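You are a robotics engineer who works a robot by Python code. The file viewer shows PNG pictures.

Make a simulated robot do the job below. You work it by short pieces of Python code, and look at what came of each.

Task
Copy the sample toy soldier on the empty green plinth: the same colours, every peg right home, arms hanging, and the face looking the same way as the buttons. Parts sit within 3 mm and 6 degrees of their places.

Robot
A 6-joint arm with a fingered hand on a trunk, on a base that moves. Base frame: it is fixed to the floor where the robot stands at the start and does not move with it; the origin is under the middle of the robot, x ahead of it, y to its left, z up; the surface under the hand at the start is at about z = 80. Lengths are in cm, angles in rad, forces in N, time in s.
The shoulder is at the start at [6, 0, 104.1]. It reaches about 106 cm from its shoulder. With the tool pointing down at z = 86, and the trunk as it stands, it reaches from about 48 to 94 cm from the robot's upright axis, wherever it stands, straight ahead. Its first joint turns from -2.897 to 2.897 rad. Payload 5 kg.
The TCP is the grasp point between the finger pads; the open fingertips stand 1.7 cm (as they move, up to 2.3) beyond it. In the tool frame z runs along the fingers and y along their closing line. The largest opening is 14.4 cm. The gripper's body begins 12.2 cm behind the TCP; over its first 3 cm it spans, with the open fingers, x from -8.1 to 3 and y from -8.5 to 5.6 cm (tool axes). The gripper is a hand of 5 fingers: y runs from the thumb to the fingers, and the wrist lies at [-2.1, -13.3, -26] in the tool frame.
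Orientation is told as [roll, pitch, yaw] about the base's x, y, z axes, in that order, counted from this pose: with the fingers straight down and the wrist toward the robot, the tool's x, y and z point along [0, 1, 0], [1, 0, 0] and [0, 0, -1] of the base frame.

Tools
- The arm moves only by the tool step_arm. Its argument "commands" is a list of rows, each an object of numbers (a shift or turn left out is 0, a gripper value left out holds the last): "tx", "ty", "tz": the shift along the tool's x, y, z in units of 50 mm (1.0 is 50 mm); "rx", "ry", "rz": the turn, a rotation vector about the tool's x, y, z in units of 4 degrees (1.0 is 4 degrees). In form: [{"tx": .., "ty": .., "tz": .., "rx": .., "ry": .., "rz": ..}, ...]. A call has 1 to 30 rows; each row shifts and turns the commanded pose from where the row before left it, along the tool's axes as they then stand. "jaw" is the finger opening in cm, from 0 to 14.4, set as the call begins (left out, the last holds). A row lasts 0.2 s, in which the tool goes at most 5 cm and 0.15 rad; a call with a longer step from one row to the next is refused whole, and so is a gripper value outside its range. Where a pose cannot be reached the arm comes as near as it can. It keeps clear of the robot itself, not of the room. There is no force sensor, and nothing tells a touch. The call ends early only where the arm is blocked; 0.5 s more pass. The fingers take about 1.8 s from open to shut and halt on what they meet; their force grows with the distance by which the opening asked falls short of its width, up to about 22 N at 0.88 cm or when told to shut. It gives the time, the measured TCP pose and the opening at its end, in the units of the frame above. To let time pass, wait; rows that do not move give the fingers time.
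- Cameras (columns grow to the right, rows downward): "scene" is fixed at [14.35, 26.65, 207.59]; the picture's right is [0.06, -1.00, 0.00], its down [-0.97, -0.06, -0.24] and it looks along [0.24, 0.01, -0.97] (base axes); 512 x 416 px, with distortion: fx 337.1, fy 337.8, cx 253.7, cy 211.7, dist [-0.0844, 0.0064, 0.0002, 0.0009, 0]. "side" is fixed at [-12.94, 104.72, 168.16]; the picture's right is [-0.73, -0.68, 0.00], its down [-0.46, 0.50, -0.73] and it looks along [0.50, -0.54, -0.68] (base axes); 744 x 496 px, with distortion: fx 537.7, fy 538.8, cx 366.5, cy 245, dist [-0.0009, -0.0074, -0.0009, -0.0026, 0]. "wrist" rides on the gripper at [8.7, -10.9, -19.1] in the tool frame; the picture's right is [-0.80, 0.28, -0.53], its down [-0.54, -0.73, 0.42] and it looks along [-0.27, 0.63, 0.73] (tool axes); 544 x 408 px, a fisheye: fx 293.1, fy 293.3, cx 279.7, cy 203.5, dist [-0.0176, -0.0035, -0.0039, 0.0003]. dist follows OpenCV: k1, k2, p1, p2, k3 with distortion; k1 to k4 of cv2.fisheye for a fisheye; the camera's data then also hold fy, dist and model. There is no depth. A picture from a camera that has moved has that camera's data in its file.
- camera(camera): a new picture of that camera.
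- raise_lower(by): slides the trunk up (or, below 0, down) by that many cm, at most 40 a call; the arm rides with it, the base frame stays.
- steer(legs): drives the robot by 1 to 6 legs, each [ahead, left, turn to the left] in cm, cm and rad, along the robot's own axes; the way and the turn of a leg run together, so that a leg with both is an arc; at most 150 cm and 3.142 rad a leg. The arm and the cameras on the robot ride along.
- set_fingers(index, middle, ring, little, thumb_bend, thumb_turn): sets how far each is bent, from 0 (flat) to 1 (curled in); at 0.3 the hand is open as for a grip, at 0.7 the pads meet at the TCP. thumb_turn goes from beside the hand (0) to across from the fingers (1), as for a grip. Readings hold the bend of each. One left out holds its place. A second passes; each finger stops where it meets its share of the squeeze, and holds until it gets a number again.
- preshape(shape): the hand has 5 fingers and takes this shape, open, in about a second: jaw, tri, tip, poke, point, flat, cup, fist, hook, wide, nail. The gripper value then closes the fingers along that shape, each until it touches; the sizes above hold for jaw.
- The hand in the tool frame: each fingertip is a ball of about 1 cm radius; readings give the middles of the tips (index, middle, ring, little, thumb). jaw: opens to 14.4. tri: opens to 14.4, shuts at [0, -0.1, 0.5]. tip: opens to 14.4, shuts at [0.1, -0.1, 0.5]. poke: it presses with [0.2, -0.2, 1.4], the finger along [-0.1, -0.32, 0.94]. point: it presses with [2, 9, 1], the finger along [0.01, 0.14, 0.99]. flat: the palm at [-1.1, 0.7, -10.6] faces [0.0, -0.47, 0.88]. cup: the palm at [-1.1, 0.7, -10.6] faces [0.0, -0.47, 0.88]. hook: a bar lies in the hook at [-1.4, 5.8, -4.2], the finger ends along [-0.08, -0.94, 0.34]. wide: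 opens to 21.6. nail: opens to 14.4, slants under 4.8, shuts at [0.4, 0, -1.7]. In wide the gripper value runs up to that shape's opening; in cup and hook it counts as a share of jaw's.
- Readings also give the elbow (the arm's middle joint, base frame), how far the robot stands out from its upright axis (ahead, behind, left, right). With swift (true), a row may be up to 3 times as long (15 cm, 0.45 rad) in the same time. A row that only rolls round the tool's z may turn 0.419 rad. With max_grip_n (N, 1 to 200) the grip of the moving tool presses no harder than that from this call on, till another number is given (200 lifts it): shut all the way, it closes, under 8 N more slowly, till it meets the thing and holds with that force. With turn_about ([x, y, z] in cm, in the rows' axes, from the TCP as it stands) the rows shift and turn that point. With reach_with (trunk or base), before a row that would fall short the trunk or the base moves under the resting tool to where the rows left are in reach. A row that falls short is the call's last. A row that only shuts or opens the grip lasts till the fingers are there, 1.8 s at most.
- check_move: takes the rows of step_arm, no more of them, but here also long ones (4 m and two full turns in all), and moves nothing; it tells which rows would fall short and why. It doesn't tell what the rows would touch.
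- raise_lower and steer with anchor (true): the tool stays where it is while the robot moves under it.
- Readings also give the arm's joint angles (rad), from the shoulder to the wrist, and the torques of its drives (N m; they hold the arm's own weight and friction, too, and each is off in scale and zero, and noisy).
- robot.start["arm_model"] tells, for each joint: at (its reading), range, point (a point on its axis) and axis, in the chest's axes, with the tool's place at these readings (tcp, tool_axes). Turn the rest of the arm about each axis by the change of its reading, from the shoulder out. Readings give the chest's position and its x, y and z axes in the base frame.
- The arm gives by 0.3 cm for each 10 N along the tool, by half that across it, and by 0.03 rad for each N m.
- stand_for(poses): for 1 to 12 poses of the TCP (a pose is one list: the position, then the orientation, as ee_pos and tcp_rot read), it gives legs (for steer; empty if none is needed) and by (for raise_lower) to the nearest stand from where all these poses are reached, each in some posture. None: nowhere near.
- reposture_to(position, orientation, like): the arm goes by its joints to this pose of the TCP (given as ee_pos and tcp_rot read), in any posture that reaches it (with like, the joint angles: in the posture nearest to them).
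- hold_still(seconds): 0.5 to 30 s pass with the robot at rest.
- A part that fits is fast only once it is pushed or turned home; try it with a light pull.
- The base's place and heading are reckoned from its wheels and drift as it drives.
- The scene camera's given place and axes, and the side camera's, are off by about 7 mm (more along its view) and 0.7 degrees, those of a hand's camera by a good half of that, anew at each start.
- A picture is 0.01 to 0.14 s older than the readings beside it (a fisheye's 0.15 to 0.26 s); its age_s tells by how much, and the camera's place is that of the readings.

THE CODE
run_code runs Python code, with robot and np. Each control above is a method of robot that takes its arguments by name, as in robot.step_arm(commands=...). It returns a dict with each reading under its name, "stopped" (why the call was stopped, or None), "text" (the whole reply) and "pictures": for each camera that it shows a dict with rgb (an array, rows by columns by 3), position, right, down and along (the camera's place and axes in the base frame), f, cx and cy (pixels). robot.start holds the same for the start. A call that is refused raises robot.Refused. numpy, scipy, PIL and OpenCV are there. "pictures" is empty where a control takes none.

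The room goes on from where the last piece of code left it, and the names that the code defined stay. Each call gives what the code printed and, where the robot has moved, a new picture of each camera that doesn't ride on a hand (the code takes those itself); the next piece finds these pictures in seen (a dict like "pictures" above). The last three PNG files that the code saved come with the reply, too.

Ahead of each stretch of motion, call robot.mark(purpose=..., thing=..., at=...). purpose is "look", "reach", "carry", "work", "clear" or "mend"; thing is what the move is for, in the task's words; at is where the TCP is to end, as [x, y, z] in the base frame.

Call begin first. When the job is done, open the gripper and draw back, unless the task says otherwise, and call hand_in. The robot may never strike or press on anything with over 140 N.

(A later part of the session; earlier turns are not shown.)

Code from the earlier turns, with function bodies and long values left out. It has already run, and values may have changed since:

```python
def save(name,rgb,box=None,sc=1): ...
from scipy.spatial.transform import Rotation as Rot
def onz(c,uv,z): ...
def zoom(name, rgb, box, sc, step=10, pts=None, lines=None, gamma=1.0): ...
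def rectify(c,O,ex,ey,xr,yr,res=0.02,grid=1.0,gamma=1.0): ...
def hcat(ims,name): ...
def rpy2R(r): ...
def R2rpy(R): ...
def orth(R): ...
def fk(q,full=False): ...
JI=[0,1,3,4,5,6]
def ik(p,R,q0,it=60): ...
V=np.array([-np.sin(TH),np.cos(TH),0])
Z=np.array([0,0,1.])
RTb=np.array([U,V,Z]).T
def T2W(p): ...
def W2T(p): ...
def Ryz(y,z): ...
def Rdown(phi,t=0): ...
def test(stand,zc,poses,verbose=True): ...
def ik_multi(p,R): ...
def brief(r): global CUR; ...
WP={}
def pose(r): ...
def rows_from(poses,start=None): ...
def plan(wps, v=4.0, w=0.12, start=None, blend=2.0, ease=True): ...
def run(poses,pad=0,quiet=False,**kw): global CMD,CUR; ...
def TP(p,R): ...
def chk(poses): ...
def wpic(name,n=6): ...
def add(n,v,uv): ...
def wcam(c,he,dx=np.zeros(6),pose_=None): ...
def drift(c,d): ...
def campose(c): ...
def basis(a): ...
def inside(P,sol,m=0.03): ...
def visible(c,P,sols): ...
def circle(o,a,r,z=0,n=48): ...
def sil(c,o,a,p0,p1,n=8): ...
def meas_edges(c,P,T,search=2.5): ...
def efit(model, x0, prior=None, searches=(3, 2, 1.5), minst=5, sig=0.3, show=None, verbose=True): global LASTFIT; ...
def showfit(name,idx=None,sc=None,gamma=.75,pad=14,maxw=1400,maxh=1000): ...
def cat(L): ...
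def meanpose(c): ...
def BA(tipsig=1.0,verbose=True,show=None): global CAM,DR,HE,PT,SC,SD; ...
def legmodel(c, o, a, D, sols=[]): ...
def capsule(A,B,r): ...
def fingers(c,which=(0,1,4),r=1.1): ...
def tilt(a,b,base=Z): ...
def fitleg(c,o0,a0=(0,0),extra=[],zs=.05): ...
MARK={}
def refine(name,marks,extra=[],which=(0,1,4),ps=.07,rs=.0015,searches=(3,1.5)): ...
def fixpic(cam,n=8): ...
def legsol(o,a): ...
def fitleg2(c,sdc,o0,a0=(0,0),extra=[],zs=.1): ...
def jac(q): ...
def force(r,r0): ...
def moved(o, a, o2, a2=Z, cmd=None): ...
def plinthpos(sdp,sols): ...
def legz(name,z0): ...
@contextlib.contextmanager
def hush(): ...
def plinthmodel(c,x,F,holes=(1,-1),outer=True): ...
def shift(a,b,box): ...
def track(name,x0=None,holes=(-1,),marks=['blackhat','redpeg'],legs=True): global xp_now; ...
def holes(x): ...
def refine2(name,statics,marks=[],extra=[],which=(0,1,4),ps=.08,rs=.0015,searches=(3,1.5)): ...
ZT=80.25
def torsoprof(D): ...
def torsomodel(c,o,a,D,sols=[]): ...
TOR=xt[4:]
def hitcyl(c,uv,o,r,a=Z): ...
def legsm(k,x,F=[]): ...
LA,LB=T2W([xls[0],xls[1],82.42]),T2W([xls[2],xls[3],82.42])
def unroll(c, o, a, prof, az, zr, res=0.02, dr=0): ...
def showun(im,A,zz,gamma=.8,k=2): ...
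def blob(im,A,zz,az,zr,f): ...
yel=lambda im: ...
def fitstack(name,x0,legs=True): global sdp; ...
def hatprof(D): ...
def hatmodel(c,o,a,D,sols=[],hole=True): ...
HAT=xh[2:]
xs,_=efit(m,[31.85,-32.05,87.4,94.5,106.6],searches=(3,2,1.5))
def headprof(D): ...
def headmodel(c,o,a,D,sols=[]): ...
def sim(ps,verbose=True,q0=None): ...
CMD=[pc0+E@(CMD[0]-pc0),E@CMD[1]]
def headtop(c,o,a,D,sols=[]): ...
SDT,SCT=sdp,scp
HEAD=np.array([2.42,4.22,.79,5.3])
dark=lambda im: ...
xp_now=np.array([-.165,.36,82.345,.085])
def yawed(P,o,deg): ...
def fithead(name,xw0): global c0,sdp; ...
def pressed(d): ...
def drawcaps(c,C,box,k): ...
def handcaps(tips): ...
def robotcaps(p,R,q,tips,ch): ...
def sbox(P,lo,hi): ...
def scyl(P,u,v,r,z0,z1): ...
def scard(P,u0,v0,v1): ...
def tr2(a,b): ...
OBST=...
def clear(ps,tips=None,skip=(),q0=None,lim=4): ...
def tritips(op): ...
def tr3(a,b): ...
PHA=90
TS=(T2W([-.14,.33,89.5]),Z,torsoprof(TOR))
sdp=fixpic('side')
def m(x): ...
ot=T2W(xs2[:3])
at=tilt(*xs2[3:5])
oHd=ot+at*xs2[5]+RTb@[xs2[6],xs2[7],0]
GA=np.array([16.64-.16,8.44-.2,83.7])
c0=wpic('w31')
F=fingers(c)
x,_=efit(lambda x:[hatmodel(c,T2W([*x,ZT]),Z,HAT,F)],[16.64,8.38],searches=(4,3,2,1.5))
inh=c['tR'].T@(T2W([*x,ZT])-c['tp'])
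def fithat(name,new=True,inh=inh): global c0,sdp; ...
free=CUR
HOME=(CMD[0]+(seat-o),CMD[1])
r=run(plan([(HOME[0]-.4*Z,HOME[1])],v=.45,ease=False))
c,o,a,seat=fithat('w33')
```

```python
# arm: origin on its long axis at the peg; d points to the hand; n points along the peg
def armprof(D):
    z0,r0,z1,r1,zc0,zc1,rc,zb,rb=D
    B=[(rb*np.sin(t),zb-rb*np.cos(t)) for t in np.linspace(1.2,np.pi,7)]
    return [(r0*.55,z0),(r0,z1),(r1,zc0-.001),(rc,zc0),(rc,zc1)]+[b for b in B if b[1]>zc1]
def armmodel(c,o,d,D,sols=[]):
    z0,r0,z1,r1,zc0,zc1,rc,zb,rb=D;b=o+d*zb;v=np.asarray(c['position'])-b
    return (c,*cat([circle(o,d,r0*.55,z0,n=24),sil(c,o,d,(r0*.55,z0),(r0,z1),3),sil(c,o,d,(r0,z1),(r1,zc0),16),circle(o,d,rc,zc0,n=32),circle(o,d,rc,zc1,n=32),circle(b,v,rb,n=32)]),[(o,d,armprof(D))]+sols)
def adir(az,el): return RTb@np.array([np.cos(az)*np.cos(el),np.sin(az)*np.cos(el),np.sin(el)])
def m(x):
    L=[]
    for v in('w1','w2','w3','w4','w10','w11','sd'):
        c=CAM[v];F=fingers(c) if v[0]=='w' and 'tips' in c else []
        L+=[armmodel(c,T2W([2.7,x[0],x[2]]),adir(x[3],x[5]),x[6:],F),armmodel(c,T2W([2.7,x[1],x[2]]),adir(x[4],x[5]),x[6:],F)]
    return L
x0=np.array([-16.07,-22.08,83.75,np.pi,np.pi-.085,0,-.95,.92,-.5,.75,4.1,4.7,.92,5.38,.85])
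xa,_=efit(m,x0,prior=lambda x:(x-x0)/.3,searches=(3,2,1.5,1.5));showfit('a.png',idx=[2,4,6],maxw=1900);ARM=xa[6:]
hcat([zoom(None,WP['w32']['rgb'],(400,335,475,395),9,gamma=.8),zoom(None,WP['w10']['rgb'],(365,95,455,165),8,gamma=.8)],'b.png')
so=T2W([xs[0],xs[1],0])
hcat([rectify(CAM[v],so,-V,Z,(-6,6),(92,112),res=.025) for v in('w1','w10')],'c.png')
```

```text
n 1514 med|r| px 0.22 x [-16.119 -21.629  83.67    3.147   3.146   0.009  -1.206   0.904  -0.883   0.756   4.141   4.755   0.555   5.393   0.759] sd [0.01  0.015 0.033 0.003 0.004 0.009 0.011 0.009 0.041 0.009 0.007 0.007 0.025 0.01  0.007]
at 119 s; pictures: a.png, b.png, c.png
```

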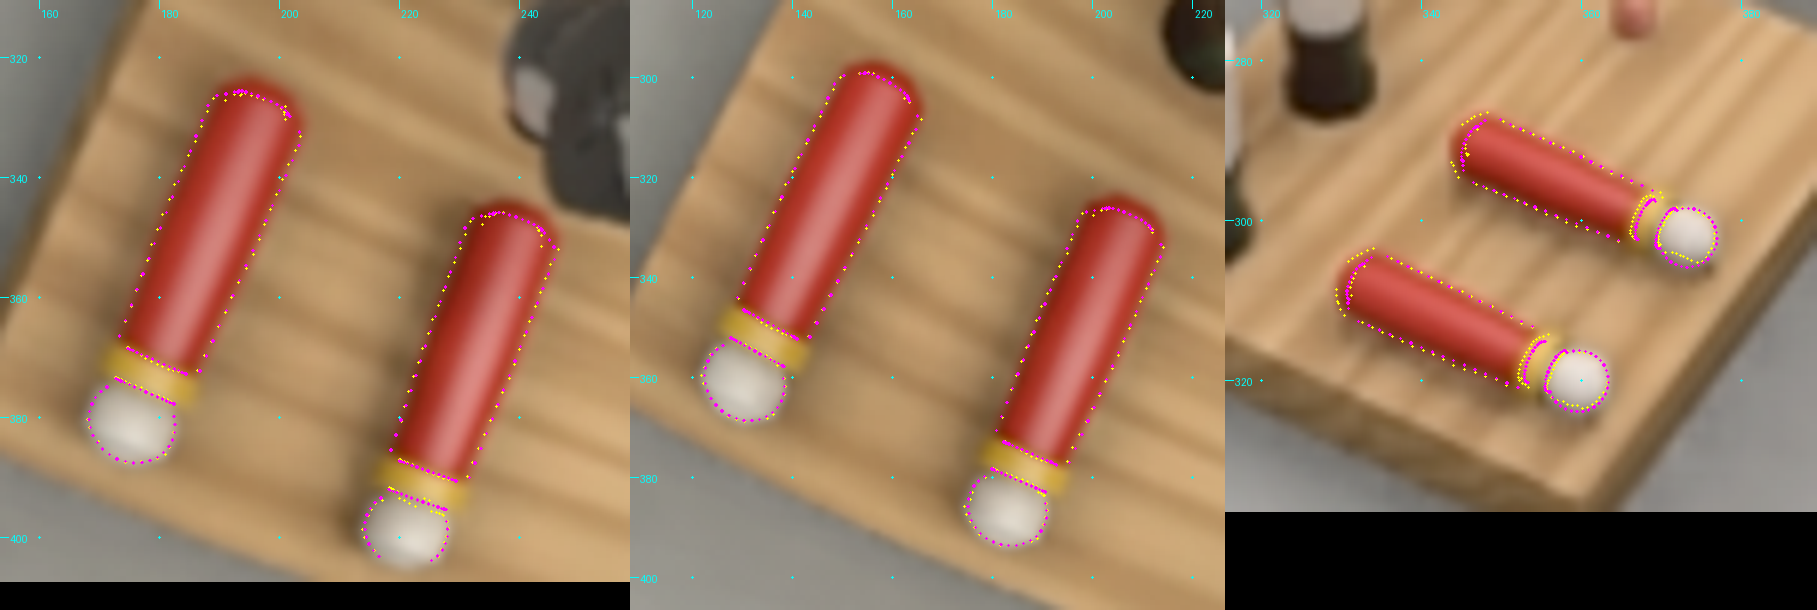

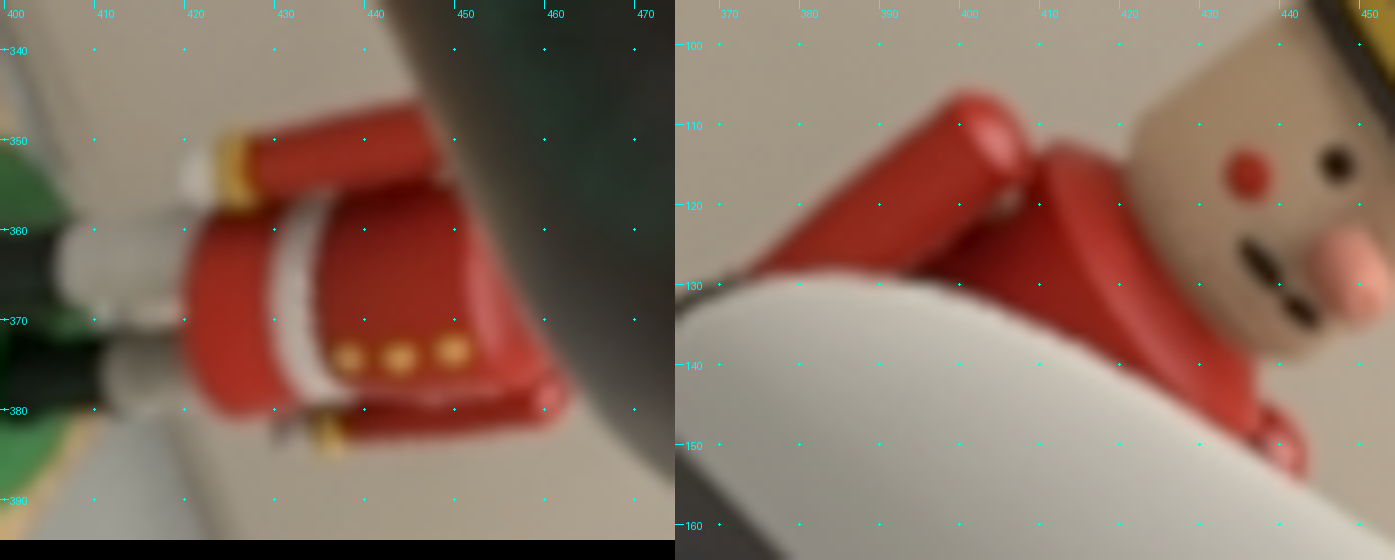

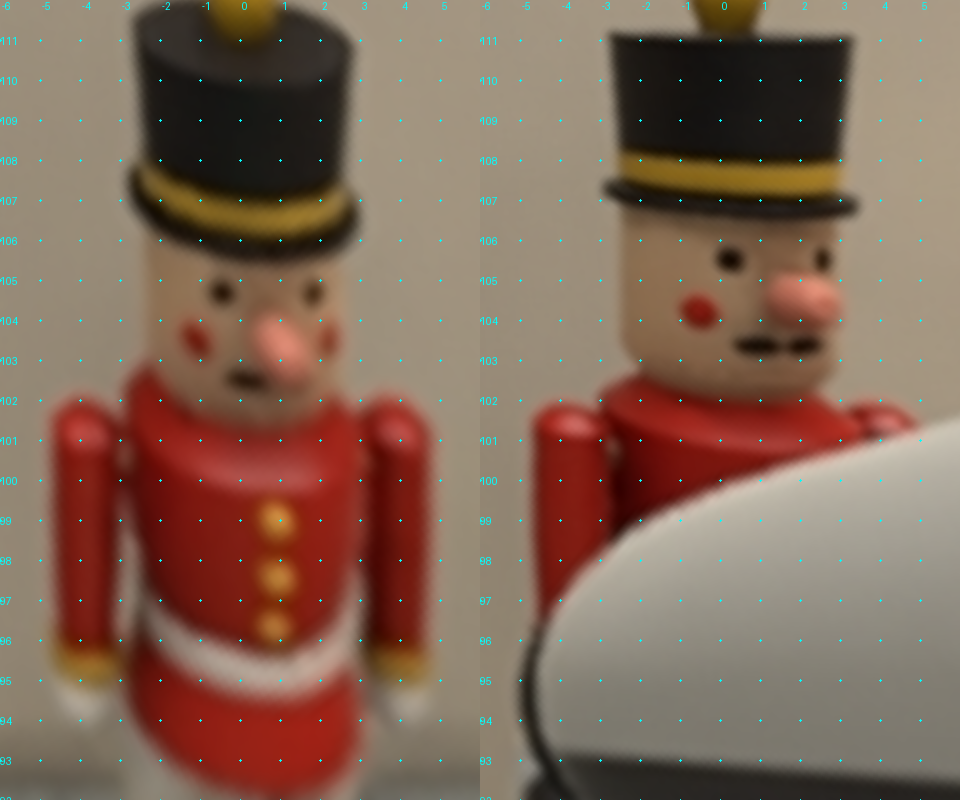

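```python
def armprof(D):
    z0,r0,z1,r1,zc0,zc1,rc,zb,rb=D
    A=[(r0*np.sin(t),z1-(z1-z0)*np.cos(t)) for t in np.linspace(.05,np.pi/2,5)]
    B=[(rb*np.sin(t),zb-rb*np.cos(t)) for t in np.linspace(1.2,np.pi,7)]
    return A+[(r1,zc0-.001),(rc,zc0),(rc,zc1)]+[b for b in B if b[1]>zc1]
def ellsil(c,b,d,r,h,n=40):
    # silhouette of a spheroid with half axis h along d
    e1,e2,d=basis(d);M=np.array([e1*r,e2*r,d*h]).T;v=np.linalg.solve(M,np.asarray(c['position'])-b);P,T=circle(np.zeros(3),v,1,n=n,z=1/np.linalg.norm(v))
    T=T@M.T;return b+P@M.T,T/np.linalg.norm(T,axis=1,keepdims=True)
def armmodel(c,o,d,D,sols=[],peg=None):
    z0,r0,z1,r1,zc0,zc1,rc,zb,rb=D;b=o+d*zb
    P,T=ellsil(c,o+d*z1,d,r0*1.0,z1-z0)
    L=[(P,T),sil(c,o,d,(r0,z1),(r1,zc0),16),circle(o,d,(rc+r1)/2,zc0,n=32),circle(o,d,rc,zc1,n=32),sil(c,o,d,(rc,zc0),(rc,zc1),3),ellsil(c,b,d,rb,rb,32)]
    return (c,*cat(L),[(o,d,[(r*.97,z) for r,z in armprof([z0,r0,z1,r1,zc0,zc1,r1,zb,rb])])]+sols)
def m(x):
    L=[]
    for v in('w1','w2','w3','w4','w10','w11','sd'):
        c=CAM[v];F=fingers(c) if v[0]=='w' and 'tips' in c else []
        L+=[armmodel(c,T2W([3.15,x[0],x[2]]),adir(x[3],x[5]),x[6:],F),armmodel(c,T2W([3.15,x[1],x[2]]),adir(x[4],x[5]),x[6:],F)]
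    return L
x0=np.array([-16.12,-21.63,83.68,np.pi,np.pi,0,-1.05,.92,-.3,.76,4.6,5.2,.88,5.85,.78])
xa,_=efit(m,x0,prior=lambda x:(x-x0)/np.r_[[.3]*12,.02,.3,.3],searches=(2,1.5,1.5));showfit('a.png',idx=[2,4,6],maxw=1900);ARM=xa[6:]
OBST['soldier']=lambda P:scyl(P,-.1,.3,2.9,82,106);OBST.pop('hat',None)
OBST['jig']=lambda P:np.minimum.reduce([sbox(P,[-5.8,9.8,80],[2.8,34.5,81.5]),sbox(P,[-4.8,12.7,80],[1.9,15.2,84.3]),sbox(P,[-4.8,26.5,80],[1.8,33.5,82.4])])
LV=Rot.from_rotvec([-.045,0,0]).as_matrix()
RA=Rdown(90)@LV;GAa=np.array([1.6,-16.12,84.55])
p0=W2T(CMD[0])
ps=plan([TP([p0[0],p0[1],111.5],Rdown(40)),TP([0,-10,110],Rdown(65)),TP(GAa+[0,0,14],RA),TP(GAa+[0,0,4],RA)],v=4,w=.13,blend=1.5)
Q=clear(ps[:6],tritips(7),lim=5);Q=clear(ps[4:]+[TP(GAa,RA)],tritips(3.2),lim=6)
qA=Q[-1]
yawS=np.radians(5.8);Rs=Rot.from_rotvec([0,0,yawS]).as_matrix();uS,vS=Rs[:,0],Rs[:,1]
RAP=Ryz(uS,-vS)@LV;cS=np.array([-.1,.31,95.8]);PAP=cS+vS*(3.8+.55)+[0,0,-1.55+.25]
print(ik_multi(T2W(PAP)-np.array(CUR['chest position']),RTb@RAP))
def slerp(Ra,Rb,f): return Ra@Rot.from_rotvec(Rot.from_matrix(Ra.T@Rb).as_rotvec()*f).as_matrix()
st=TP(GAa+[0,0,2.5],RA)
psA=plan([TP(GAa+[-2,0,9],RA),TP([-12,-8,96],slerp(RA,RAP,.25)),TP([-13,4,97],slerp(RA,RAP,.65)),TP(PAP+vS*7-uS*2+[0,0,1],RAP),TP(PAP+vS*3.5,RAP)],v=3.5,w=.12,blend=2,start=st)
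Q=clear(psA+[TP(PAP,RAP)],tritips(1.5),q0=qA,lim=7);print(len(psA));print(Q[::3][:,JI].round(2))
```

```text
n 1668 med|r| px 0.19 x [-16.122 -21.629  83.672   3.146   3.145   0.008  -1.2     0.896  -0.36    0.759   4.595   5.205   0.739   5.846   0.757] sd [0.008 0.012 0.026 0.002 0.003 0.007 0.012 0.006 0.027 0.008 0.007 0.007 0.021 0.012 0.008]
end q [-0.29  0.07  1.52  0.15  1.54 -1.66] max step [0.09 0.04 0.1  0.09 0.12 0.27] min|q6| 0.98 err 0.0000 
  clear: {'soldier': (0.3, 'row0', 'thumb1')}
end q [-0.16  0.38  1.73  0.35  1.42 -2.38] max step [0.27 0.07 0.18 0.15 0.46 0.76] min|q6| 0.98 err 0.0000 
  clear: {'table': (2.4, 'row8', 'thumb1'), 'card2': (3.6, 'row8', 'J6'), 'soldier': (3.5, 'row0', 'finger'), 'rack': (-0.1, 'row8', 'thumb1'), 'arm1': (0.5, 'row8', 'finger'), 'arm2': (0.1, 'row8', 'thumb1')}
[array([-1.26376046,  0.83695091,  0.        ,  1.34611626, -2.21396809,  2.22157578, -0.16321147]), array([-1.26377431,  0.83674569,  0.        ,  1.34631334,  2.50777041, -2.22145518, -1.72462704])]
end q [-1.26  0.84  1.35 -2.21  2.22 -0.16] max step [0.16 0.15 0.16 0.3  0.18 0.36] min|q6| 0.82 err 0.0000 
  clear: {'table': (3.7, 'row22', 'camera'), 'card2': (6.1, 'row0', 'J6'), 'soldier': (0.3, 'row22', 'thumb1'), 'rack': (4.0, 'row0', 'thumb1'), 'arm1': (2.1, 'row0', 'thumb1'), 'arm2': (3.1, 'row0', 'thumb1'), 'jig': (6.5, 'row22', 'palm')}
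22
[[-0.16  0.38  1.73  0.35  1.42 -2.38]
 [-0.19  0.16  1.77  0.26  1.5  -2.26]
 [-0.5  -0.26  2.14  0.17  0.99 -1.64]
 [-0.96 -0.32  2.2  -0.6   0.84 -0.59]
 [-1.28 -0.09  2.08 -1.25  1.2  -0.02]
 [-1.41  0.26  1.83 -1.6   1.64  0.06]
 [-1.39  0.64  1.47 -1.94  2.03 -0.09]
 [-1.31  0.93  1.16 -2.27  2.32 -0.31]]
at 119 s; pictures: a.png
```

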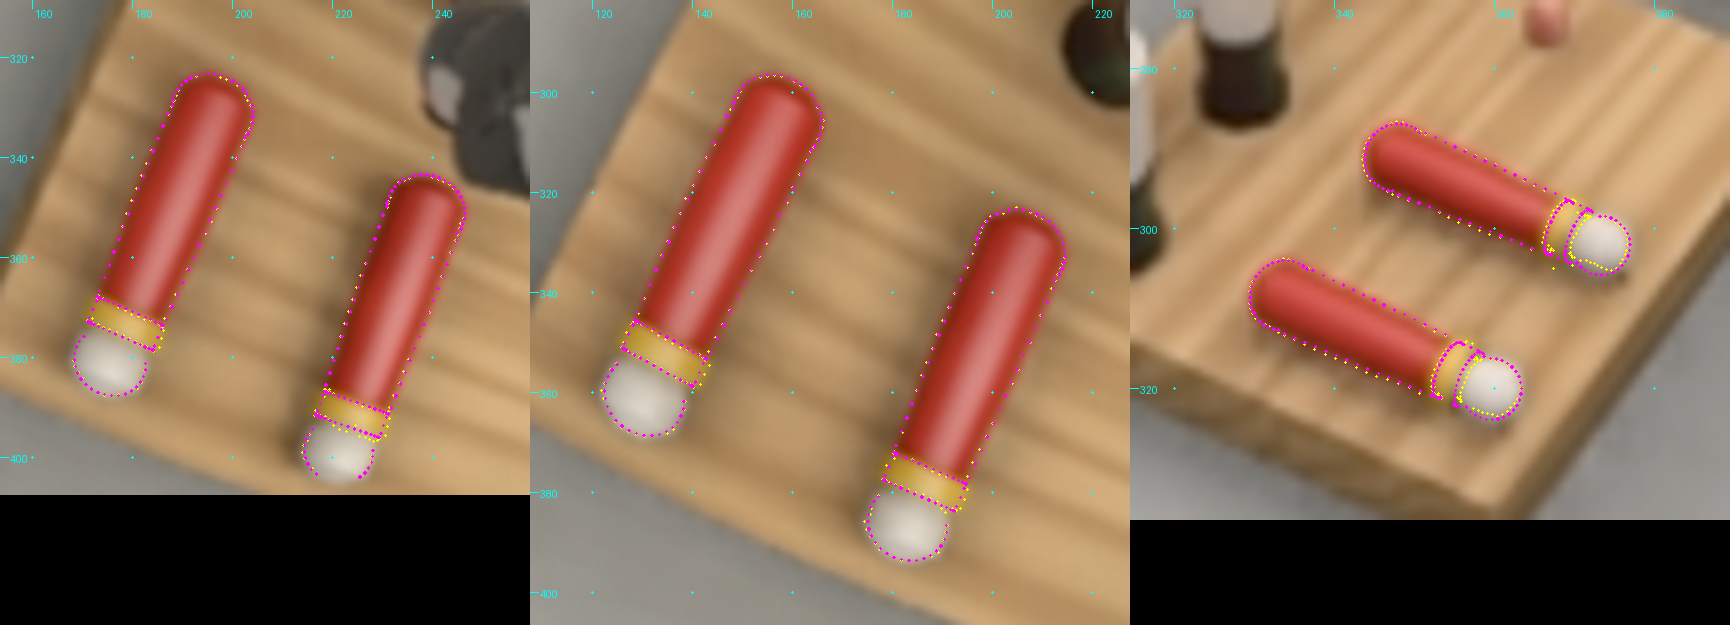

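```python
OBST['arm2']=lambda P:np.hypot(np.hypot(P[:,1]+21.63,P[:,2]-83.67),np.maximum(np.abs(P[:,0]-.4)-3.1,0))-.9
robot.mark(purpose='clear',thing='black hat',at=[float(x) for x in HOME[0]+6*Z])
r=run([(HOME[0]-.05*Z,HOME[1])],quiet=True)
r=run([tuple(CMD)],jaw=6.8,quiet=True)
GAa=np.array([1.75,-16.12,84.55])
p0=W2T(CMD[0])
ps=plan([TP([p0[0],p0[1],111.2],Rdown(40)),TP([0,-10,109.5],Rdown(65)),TP(GAa+[0,0,14],RA),TP(GAa+[0,0,4],RA)],v=4,w=.13,blend=1.5)
r=run(ps[:5],quiet=True)
robot.mark(purpose='reach',thing='first arm',at=[float(x) for x in T2W(GAa)])
r=run(ps[5:],jaw=3.0)
c=wpic('w34');save('a.png',c['rgb'],None,2.5)
```

```text
rows 1 meas-cmd T [-0.1   0.11 -0.38] rot [-0.001  -0.0035  0.004 ]
  rows 1 meas-cmd T [-0.12 -0.07 -0.37] rot [-0.0023 -0.0019  0.004 ]
  rows 5 meas-cmd T [-0.24  0.26 -0.29] rot [ 0.0061 -0.0056 -0.0008]
t 124.1 stop None pos [39.58, 56.28, 88.31] T [  1.63 -16.21  88.31] rot [-0.003, -0.046, 1.793] open 2.76
  q [-0.162, 0.333, 0.0, 1.696, 0.302, 1.492, -2.356] tau [0.97, -25.11, 0.02, -13.27, 2.18, 1.54, 0.16] chest [-14.29, 34.05, 96.15]
  bend [0.62, 0.62, 0.95, 0.96, 0.63, 1.0] tips [[1.18, 2.43, 0.61], [-1.16, 2.32, 0.64], [-3.51, -1.0, -7.88], [-5.03, -1.17, -8.84], [0.05, -2.61, 0.44]]
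  rows 7 meas-cmd T [-0.12 -0.09 -0.24] rot [ 0.001  -0.003   0.0022]
at 124 s; pictures: scene, side, a.png
```

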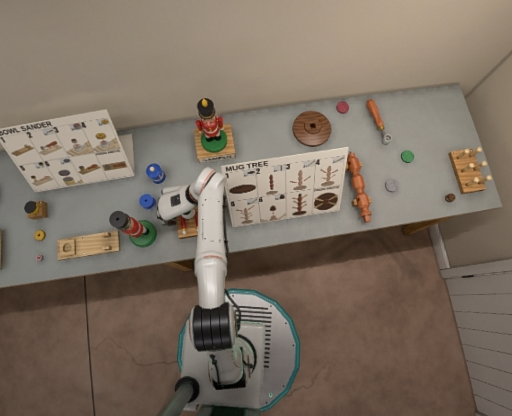

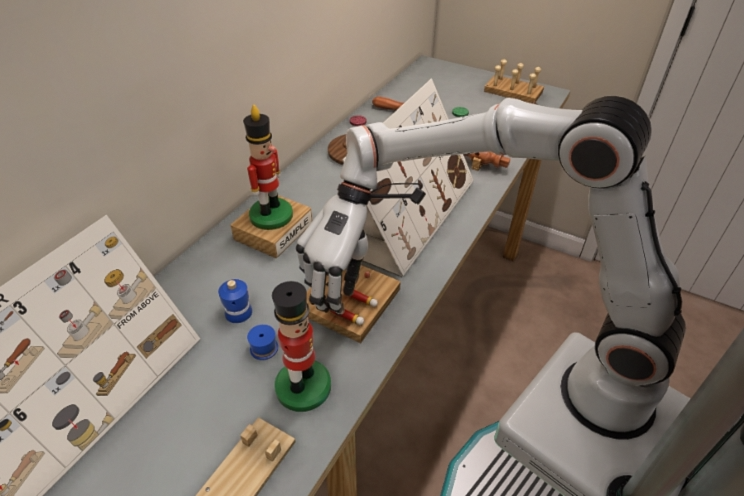

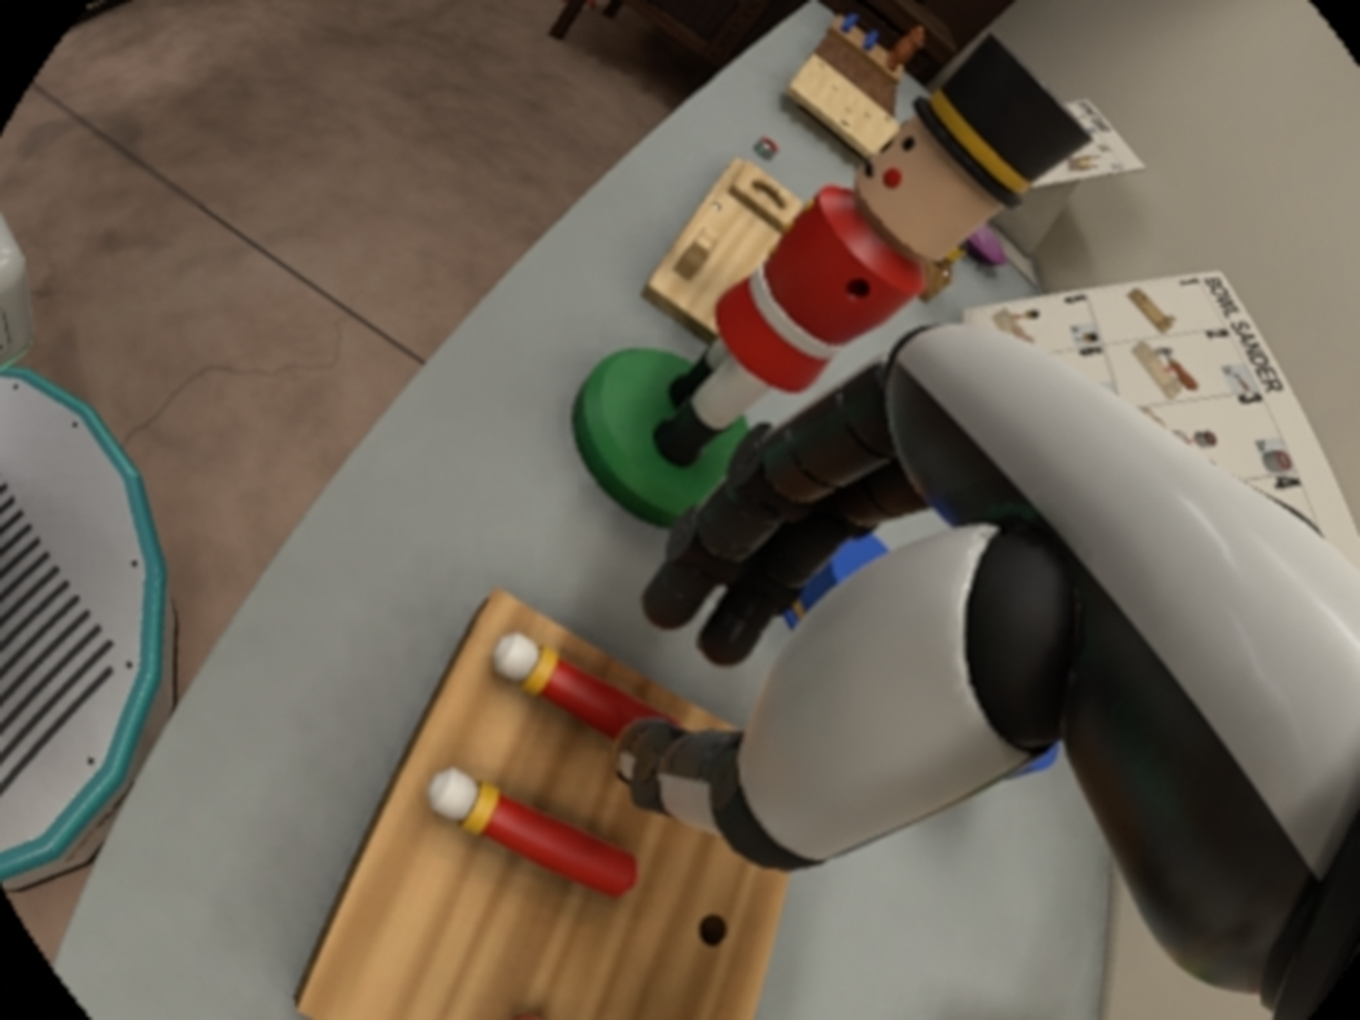

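```python
def m(x): return [(CAM[v],*circle(T2W(x[:3]),Z,x[3],n=20),None) for v in('w10','w11','w22','w32')]+[(SDT,*circle(T2W(x[:3]),Z,x[3],n=20),None)]
x,_=efit(m,[8.67,-16.07,82.8,.66]);MARK['rh1']=[(T2W(x[:3]),x[3],20)];ZR=x[2]
def m(x): return [(CAM[v],*circle(T2W([x[0],x[1],ZR]),Z,x[2],n=20),None) for v in('w22','w32')]+[(SDT,*circle(T2W([x[0],x[1],ZR]),Z,x[2],n=20),None)]
x,_=efit(m,[8.68,-22.08,.66]);MARK['rh2']=[(T2W([x[0],x[1],ZR]),x[2],20)]
A1=(T2W([3.15,xa[0],xa[2]]),adir(xa[3],xa[5]));A2=(T2W([3.15,xa[1],xa[2]]),adir(xa[4],xa[5]))
c=refine2('w34',[lambda c,F:armmodel(c,*A1,ARM,F),lambda c,F:armmodel(c,*A2,ARM,F),lambda c,F:plinthmodel(c,xp_now,F+[TS,legsol(LA,Z),legsol(LB,Z)],holes=())],['rh2'],ps=.15,rs=.003,searches=(5,3,1.5));showfit('a.png')
sdp=fixpic('side');scp=fixpic('scene')
def soldier(c,x,F=[],parts='thH'):
    # x: body bottom (3), body tilt (2), head offset (2), hat offset (2)
    ot=T2W(x[:3]);at=tilt(*x[3:5]);oh=ot+at*8.12+RTb@[x[5],x[6],0];oa=ot+at*12.35+RTb@[x[7],x[8],0]
    ts=(ot,at,torsoprof(TOR));hs=(oh,at,headprof(HEAD));hat=(oa,at,hatprof(HAT));L=[]
    if 't' in parts:L.append(torsomodel(c,ot,at,TOR,F+[hs,hat]))
    if 'h' in parts:L.append((c,*sil(c,oh,at,(2.42,1.2),(2.42,3.8),10),F+[hs,hat]))
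    if 'H' in parts:L.append(hatmodel(c,oa,at,HAT,F))
    return L
def solsols(x):
    ot=T2W(x[:3]);at=tilt(*x[3:5]);return [(ot,at,torsoprof(TOR)),(ot+at*8.12,at,headprof(HEAD)),(ot+at*12.35,at,hatprof(HAT)),legsol(LA,Z),legsol(LB,Z)]
F=fingers(c)
XS,_=efit(lambda x:soldier(c,x,F)+soldier(sdp,x)+soldier(scp,x),[-.12,.32,89.48,0,0,0,0,0,0],prior=lambda x:x[5:]/.08);showfit('b.png',maxw=1700)
ot=T2W(XS[:3]);at=tilt(*XS[3:5])
u1=unroll(c,ot,at,torsoprof(TOR),(240,310),(4.5,7.2),res=.01);u2=unroll(sdp,ot,at,torsoprof(TOR),(60,130),(4.5,7.2),res=.01)
print(blob(*u1,(260,292),(5.5,7),dark),blob(*u2,(80,110),(5.5,7),dark));hcat([showun(*u1),showun(*u2)],'c.png')
```

```text
n 100 med|r| px 0.17 x [  8.704 -16.092  82.724   0.619] sd [0.035 0.02  0.074 0.01 ]
n 59 med|r| px 0.09 x [  8.732 -22.111   0.574] sd [0.026 0.026 0.019]
n 340 med|r| px 0.27 x [-0.217  0.252  0.019 -0.    -0.005 -0.003] sd [0.023 0.016 0.041 0.002 0.004 0.001]
w34 TCP T [  1.561 -15.967  88.306] -cmd [-0.19  0.15 -0.24]
n 1125 med|r| px 0.23 x [-0.133  0.315 89.503 -0.003 -0.002  0.03   0.004  0.096 -0.005] sd [0.016 0.019 0.007 0.003 0.003 0.027 0.051 0.035 0.039]
(np.float64(275.45), np.float64(6.185)) (np.float64(92.35), np.float64(6.281))
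at 124 s; pictures: a.png, b.png, c.png
```

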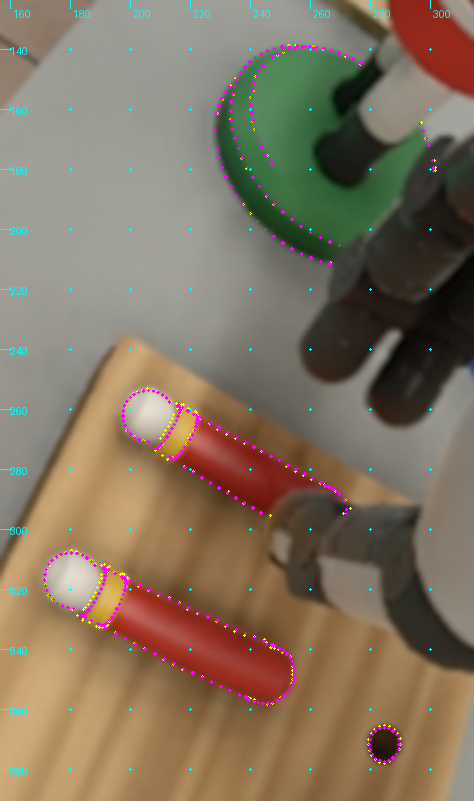

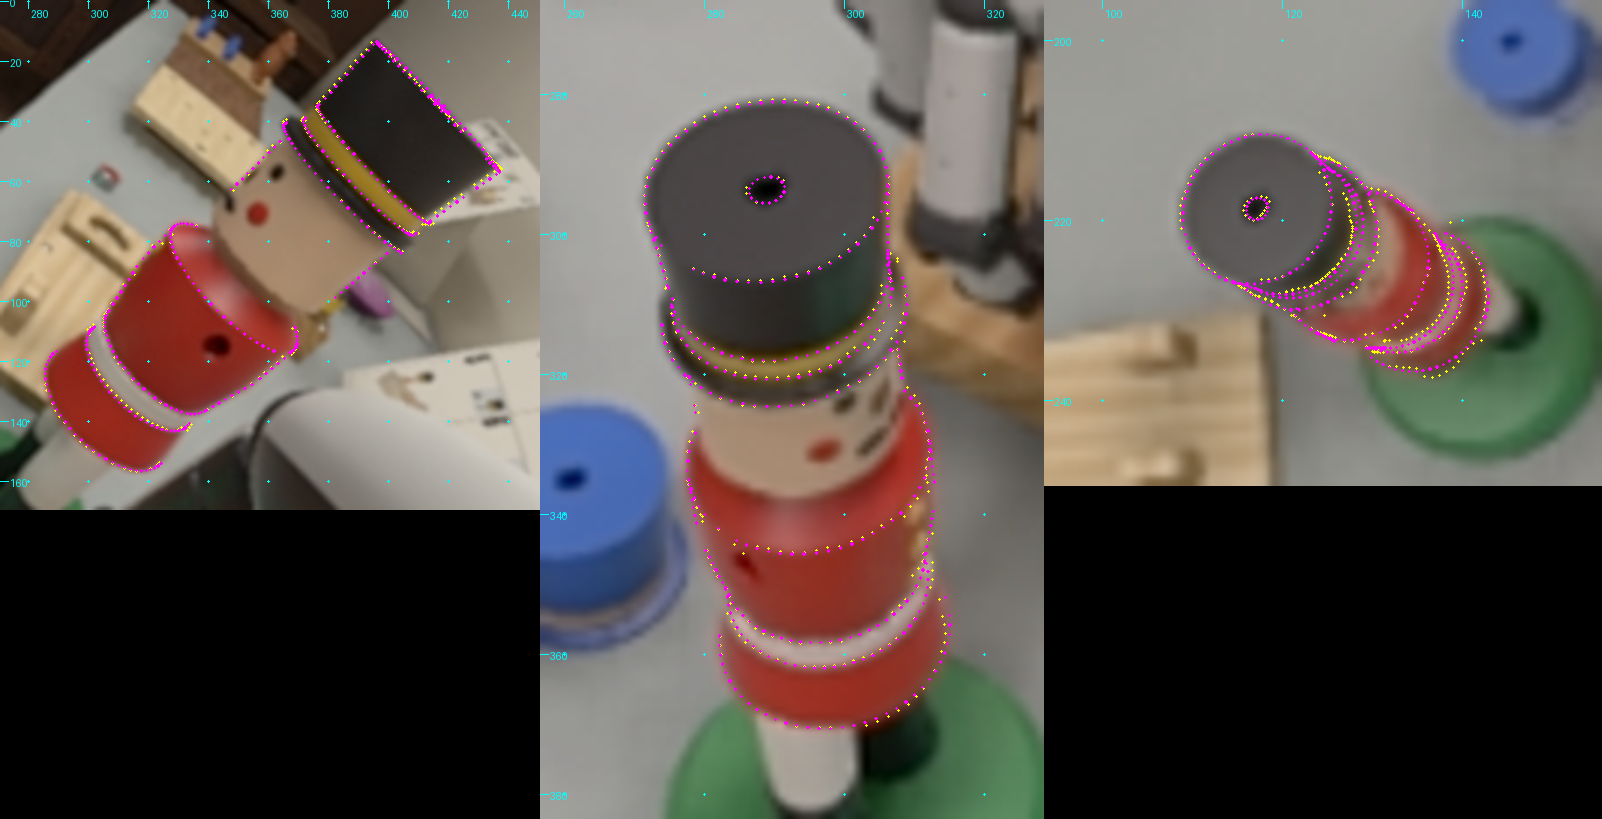

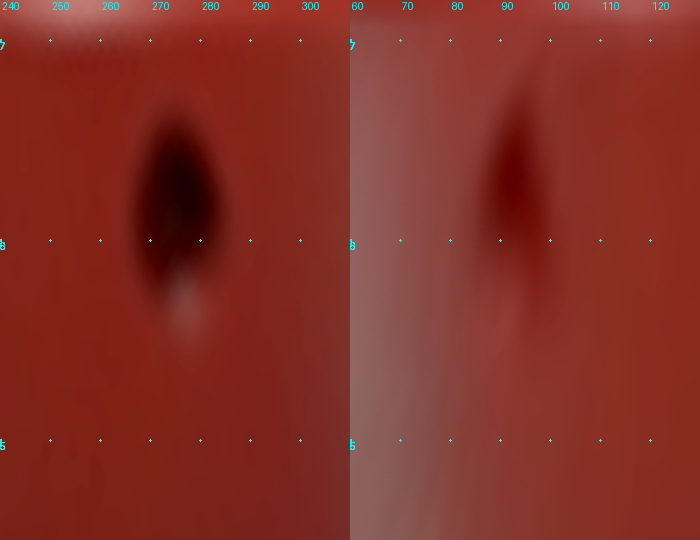

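```python
free=CUR
GAa=np.array([1.95,-16.15,84.48])
r=run(plan([TP(GAa+[0,0,2],RA),TP(GAa,RA)],v=1.4),quiet=True);force(r,free)
r=run([tuple(CMD)],jaw=0,pad=1);force(r,free)
wpic('w35');
c=refine2('w35',[lambda c,F:armmodel(c,*A2,ARM,F),lambda c,F:plinthmodel(c,xp_now,F+solsols(XS),holes=()),lambda c,F:soldier(c,XS,F)[0]],['rh2'],ps=.15,rs=.003,searches=(4,3,1.5));F=fingers(c)
x,_=efit(lambda x:[armmodel(c,T2W(x[:3]),adir(*x[3:5]),ARM,F)],[3.15,xa[0],xa[2],xa[3],xa[5]],prior=lambda x:np.r_[(x[2]-xa[2])/.1,(x[4]-xa[5])/.02],searches=(3,2,1.5));showfit('a.png',pad=30)
print('in tool',(c['tR'].T@(T2W(x[:3])-c['tp'])).round(2),(c['tR'].T@adir(*x[3:5])).round(3),[W2T(c['tp']+c['tR']@t).round(2) for t in c['tips'][[0,1,4]]])
```

```text
rows 4 meas-cmd T [ 0.05 -0.08 -0.05] rot [-0.004  -0.003   0.0002]
  dtau [-1.13  3.31  2.89 -0.84 -0.7  -0.07] push T [-0.2  0.8 -7.9]
t 127.2 stop None pos [39.95, 56.3, 84.4] T [  1.99 -16.27  84.4 ] rot [-0.003, -0.041, 1.791] open 1.07
  q [-0.162, 0.382, 0.0, 1.726, 0.344, 1.415, -2.381] tau [-0.17, -21.72, 0.02, -10.99, 1.87, 1.11, 0.03] chest [-14.32, 34.04, 96.21]
  bend [0.68, 0.67, 1.0, 1.0, 0.67, 1.0] tips [[1.18, 1.39, 0.47], [-1.3, 1.59, 0.46], [-3.51, -0.88, -8.81], [-5.08, -0.86, -9.57], [-0.02, -1.72, 0.36]]
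  rows 2 meas-cmd T [ 0.04 -0.12 -0.08] rot [-0.004  -0.003   0.0002]
  dtau [-1.14  3.39  2.28 -0.31 -0.43 -0.13] push T [ 0.4  2.2 -6.9]
n 418 med|r| px 0.31 x [-0.197  0.145  0.069 -0.001 -0.007 -0.003] sd [0.012 0.015 0.028 0.002 0.001 0.001]
w35 TCP T [  1.852 -16.111  84.453] -cmd [-0.1   0.04 -0.03]
n 67 med|r| px 0.35 x [  3.385 -15.959  83.022   3.152  -0.003] sd [0.068 0.224 0.383 0.027 0.041]
in tool [-1.52  0.1   1.45] [ 1.    -0.013 -0.006] [array([  0.68, -14.7 ,  84.03]), array([  3.16, -14.51,  84.07]), array([  1.87, -17.82,  84.03])]
at 127 s; pictures: scene, side, a.png
```

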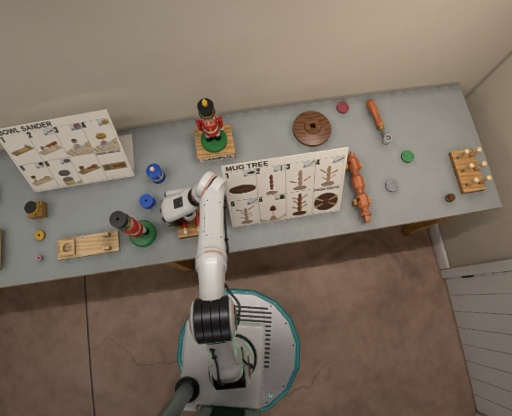

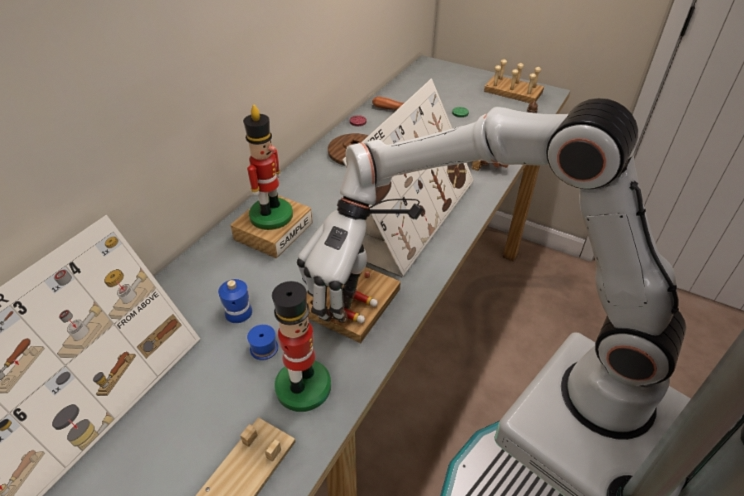

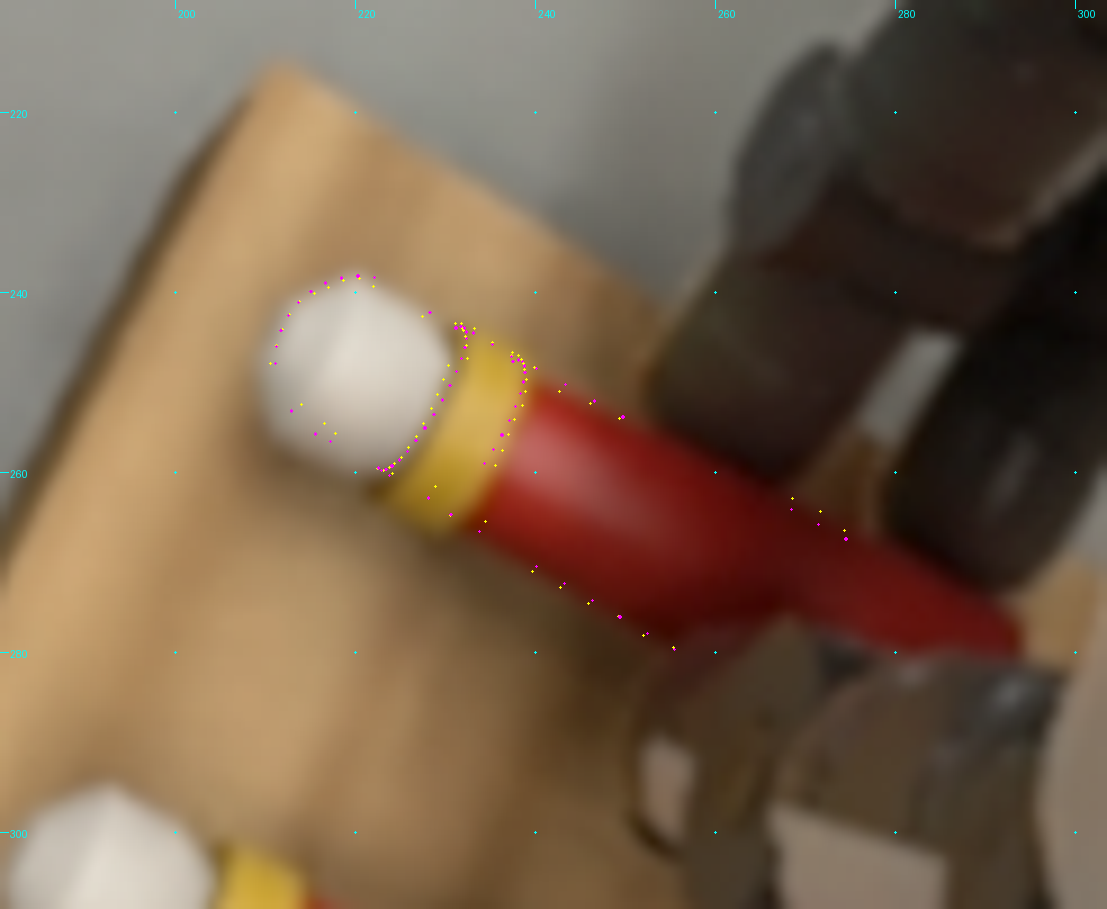

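```python
def fitarm(c,F,o0,d0,zs=.1,es=.02,searches=(4,3,2,1.5),others=[]):
    e1,e2,d0=basis(d0)
    def f(x):
        d=d0+x[3]*e1+x[4]*e2;return o0+x[:3],d/np.linalg.norm(d)
    zt=c['tR'][:,2]
    x,sd=efit(lambda x:[armmodel(k,*f(x),ARM,F) for k in[c]+others],np.zeros(5),prior=lambda x:np.r_[x[:3]@zt/zs,(f(x)[1]-d0)@zt/es],searches=searches,verbose=False)
    o,d=f(x);print('arm o T',W2T(o).round(2),'d',(RTb.T@d).round(3),'| tool o',(c['tR'].T@(o-c['tp'])).round(2),'d',(c['tR'].T@d).round(3),'ball',(c['tR'].T@(o+d*ARM[7]-c['tp'])).round(2),'sd',sd.round(3));return o,d
ball=onz(c,(220.3,248.8),83.7);o0=A1[0];d0=(ball-o0)/np.linalg.norm(ball-o0);print(W2T(ball))
o,d=fitarm(c,F,o0,d0,zs=.03,es=.01);showfit('b.png',pad=25)
oa_t,da_t=c['tR'].T@(o-c['tp']),c['tR'].T@d
robot.mark(purpose='carry',thing='first arm',at=[float(x) for x in T2W(PAP)])
r=run(plan([TP(GAa+[0,0,2.6],RA)],v=.65,ease=False))
wpic('w36')
c=refine2('w36',[lambda c,F:armmodel(c,*A2,ARM,F),lambda c,F:plinthmodel(c,xp_now,F+solsols(XS),holes=()),lambda c,F:soldier(c,XS,F)[0]],['rh2'],ps=.15,rs=.003,searches=(4,3,1.5));F=fingers(c)
o,d=fitarm(c,F,c['tp']+c['tR']@oa_t,c['tR']@da_t);showfit('a.png',pad=35)
sdp=fixpic('side');zoom('c.png',sdp['rgb'],(300,270,390,345),12,gamma=.7)
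```

```text
[ -2.60165899 -16.50193869  83.7       ]
arm o T [  3.2  -16.18  83.69] d [-0.998 -0.067  0.009] | tool o [-1.34 -0.1   0.78] d [ 0.997 -0.069 -0.02 ] ball [ 4.49 -0.5   0.66] sd [0.041 0.066 0.069 0.014 0.018]
t 128.5 stop None pos [39.86, 56.46, 86.87] T [  1.94 -16.1   86.87] rot [-0.002, -0.046, 1.793] open 1.08
  q [-0.162, 0.354, 0.0, 1.705, 0.318, 1.463, -2.365] tau [0.82, -24.86, 0.08, -13.43, 2.12, 1.74, 0.19] chest [-14.28, 34.06, 96.2]
  bend [0.68, 0.67, 1.0, 1.0, 0.67, 1.0] tips [[1.16, 1.4, 0.58], [-1.3, 1.59, 0.46], [-3.63, -0.68, -9.37], [-5.24, -0.84, -9.98], [-0.02, -1.72, 0.36]]
  rows 4 meas-cmd T [-0.01  0.05 -0.21] rot [ 0.001  -0.002   0.0022]
n 429 med|r| px 0.26 x [-0.208  0.204  0.04   0.001 -0.009 -0.004] sd [0.011 0.014 0.026 0.002 0.001 0.001]
w36 TCP T [  1.826 -16.041  86.87 ] -cmd [-0.12  0.11 -0.21]
arm o T [  3.15 -16.59  86.92] d [-0.993  0.008 -0.12 ] | tool o [-1.33 -0.54 -0.06] d [0.994 0.001 0.109] ball [ 4.48 -0.53  0.58] sd [0.029 0.239 0.403 0.03  0.052]
at 128 s; pictures: scene, side, b.png, a.png, c.png
```

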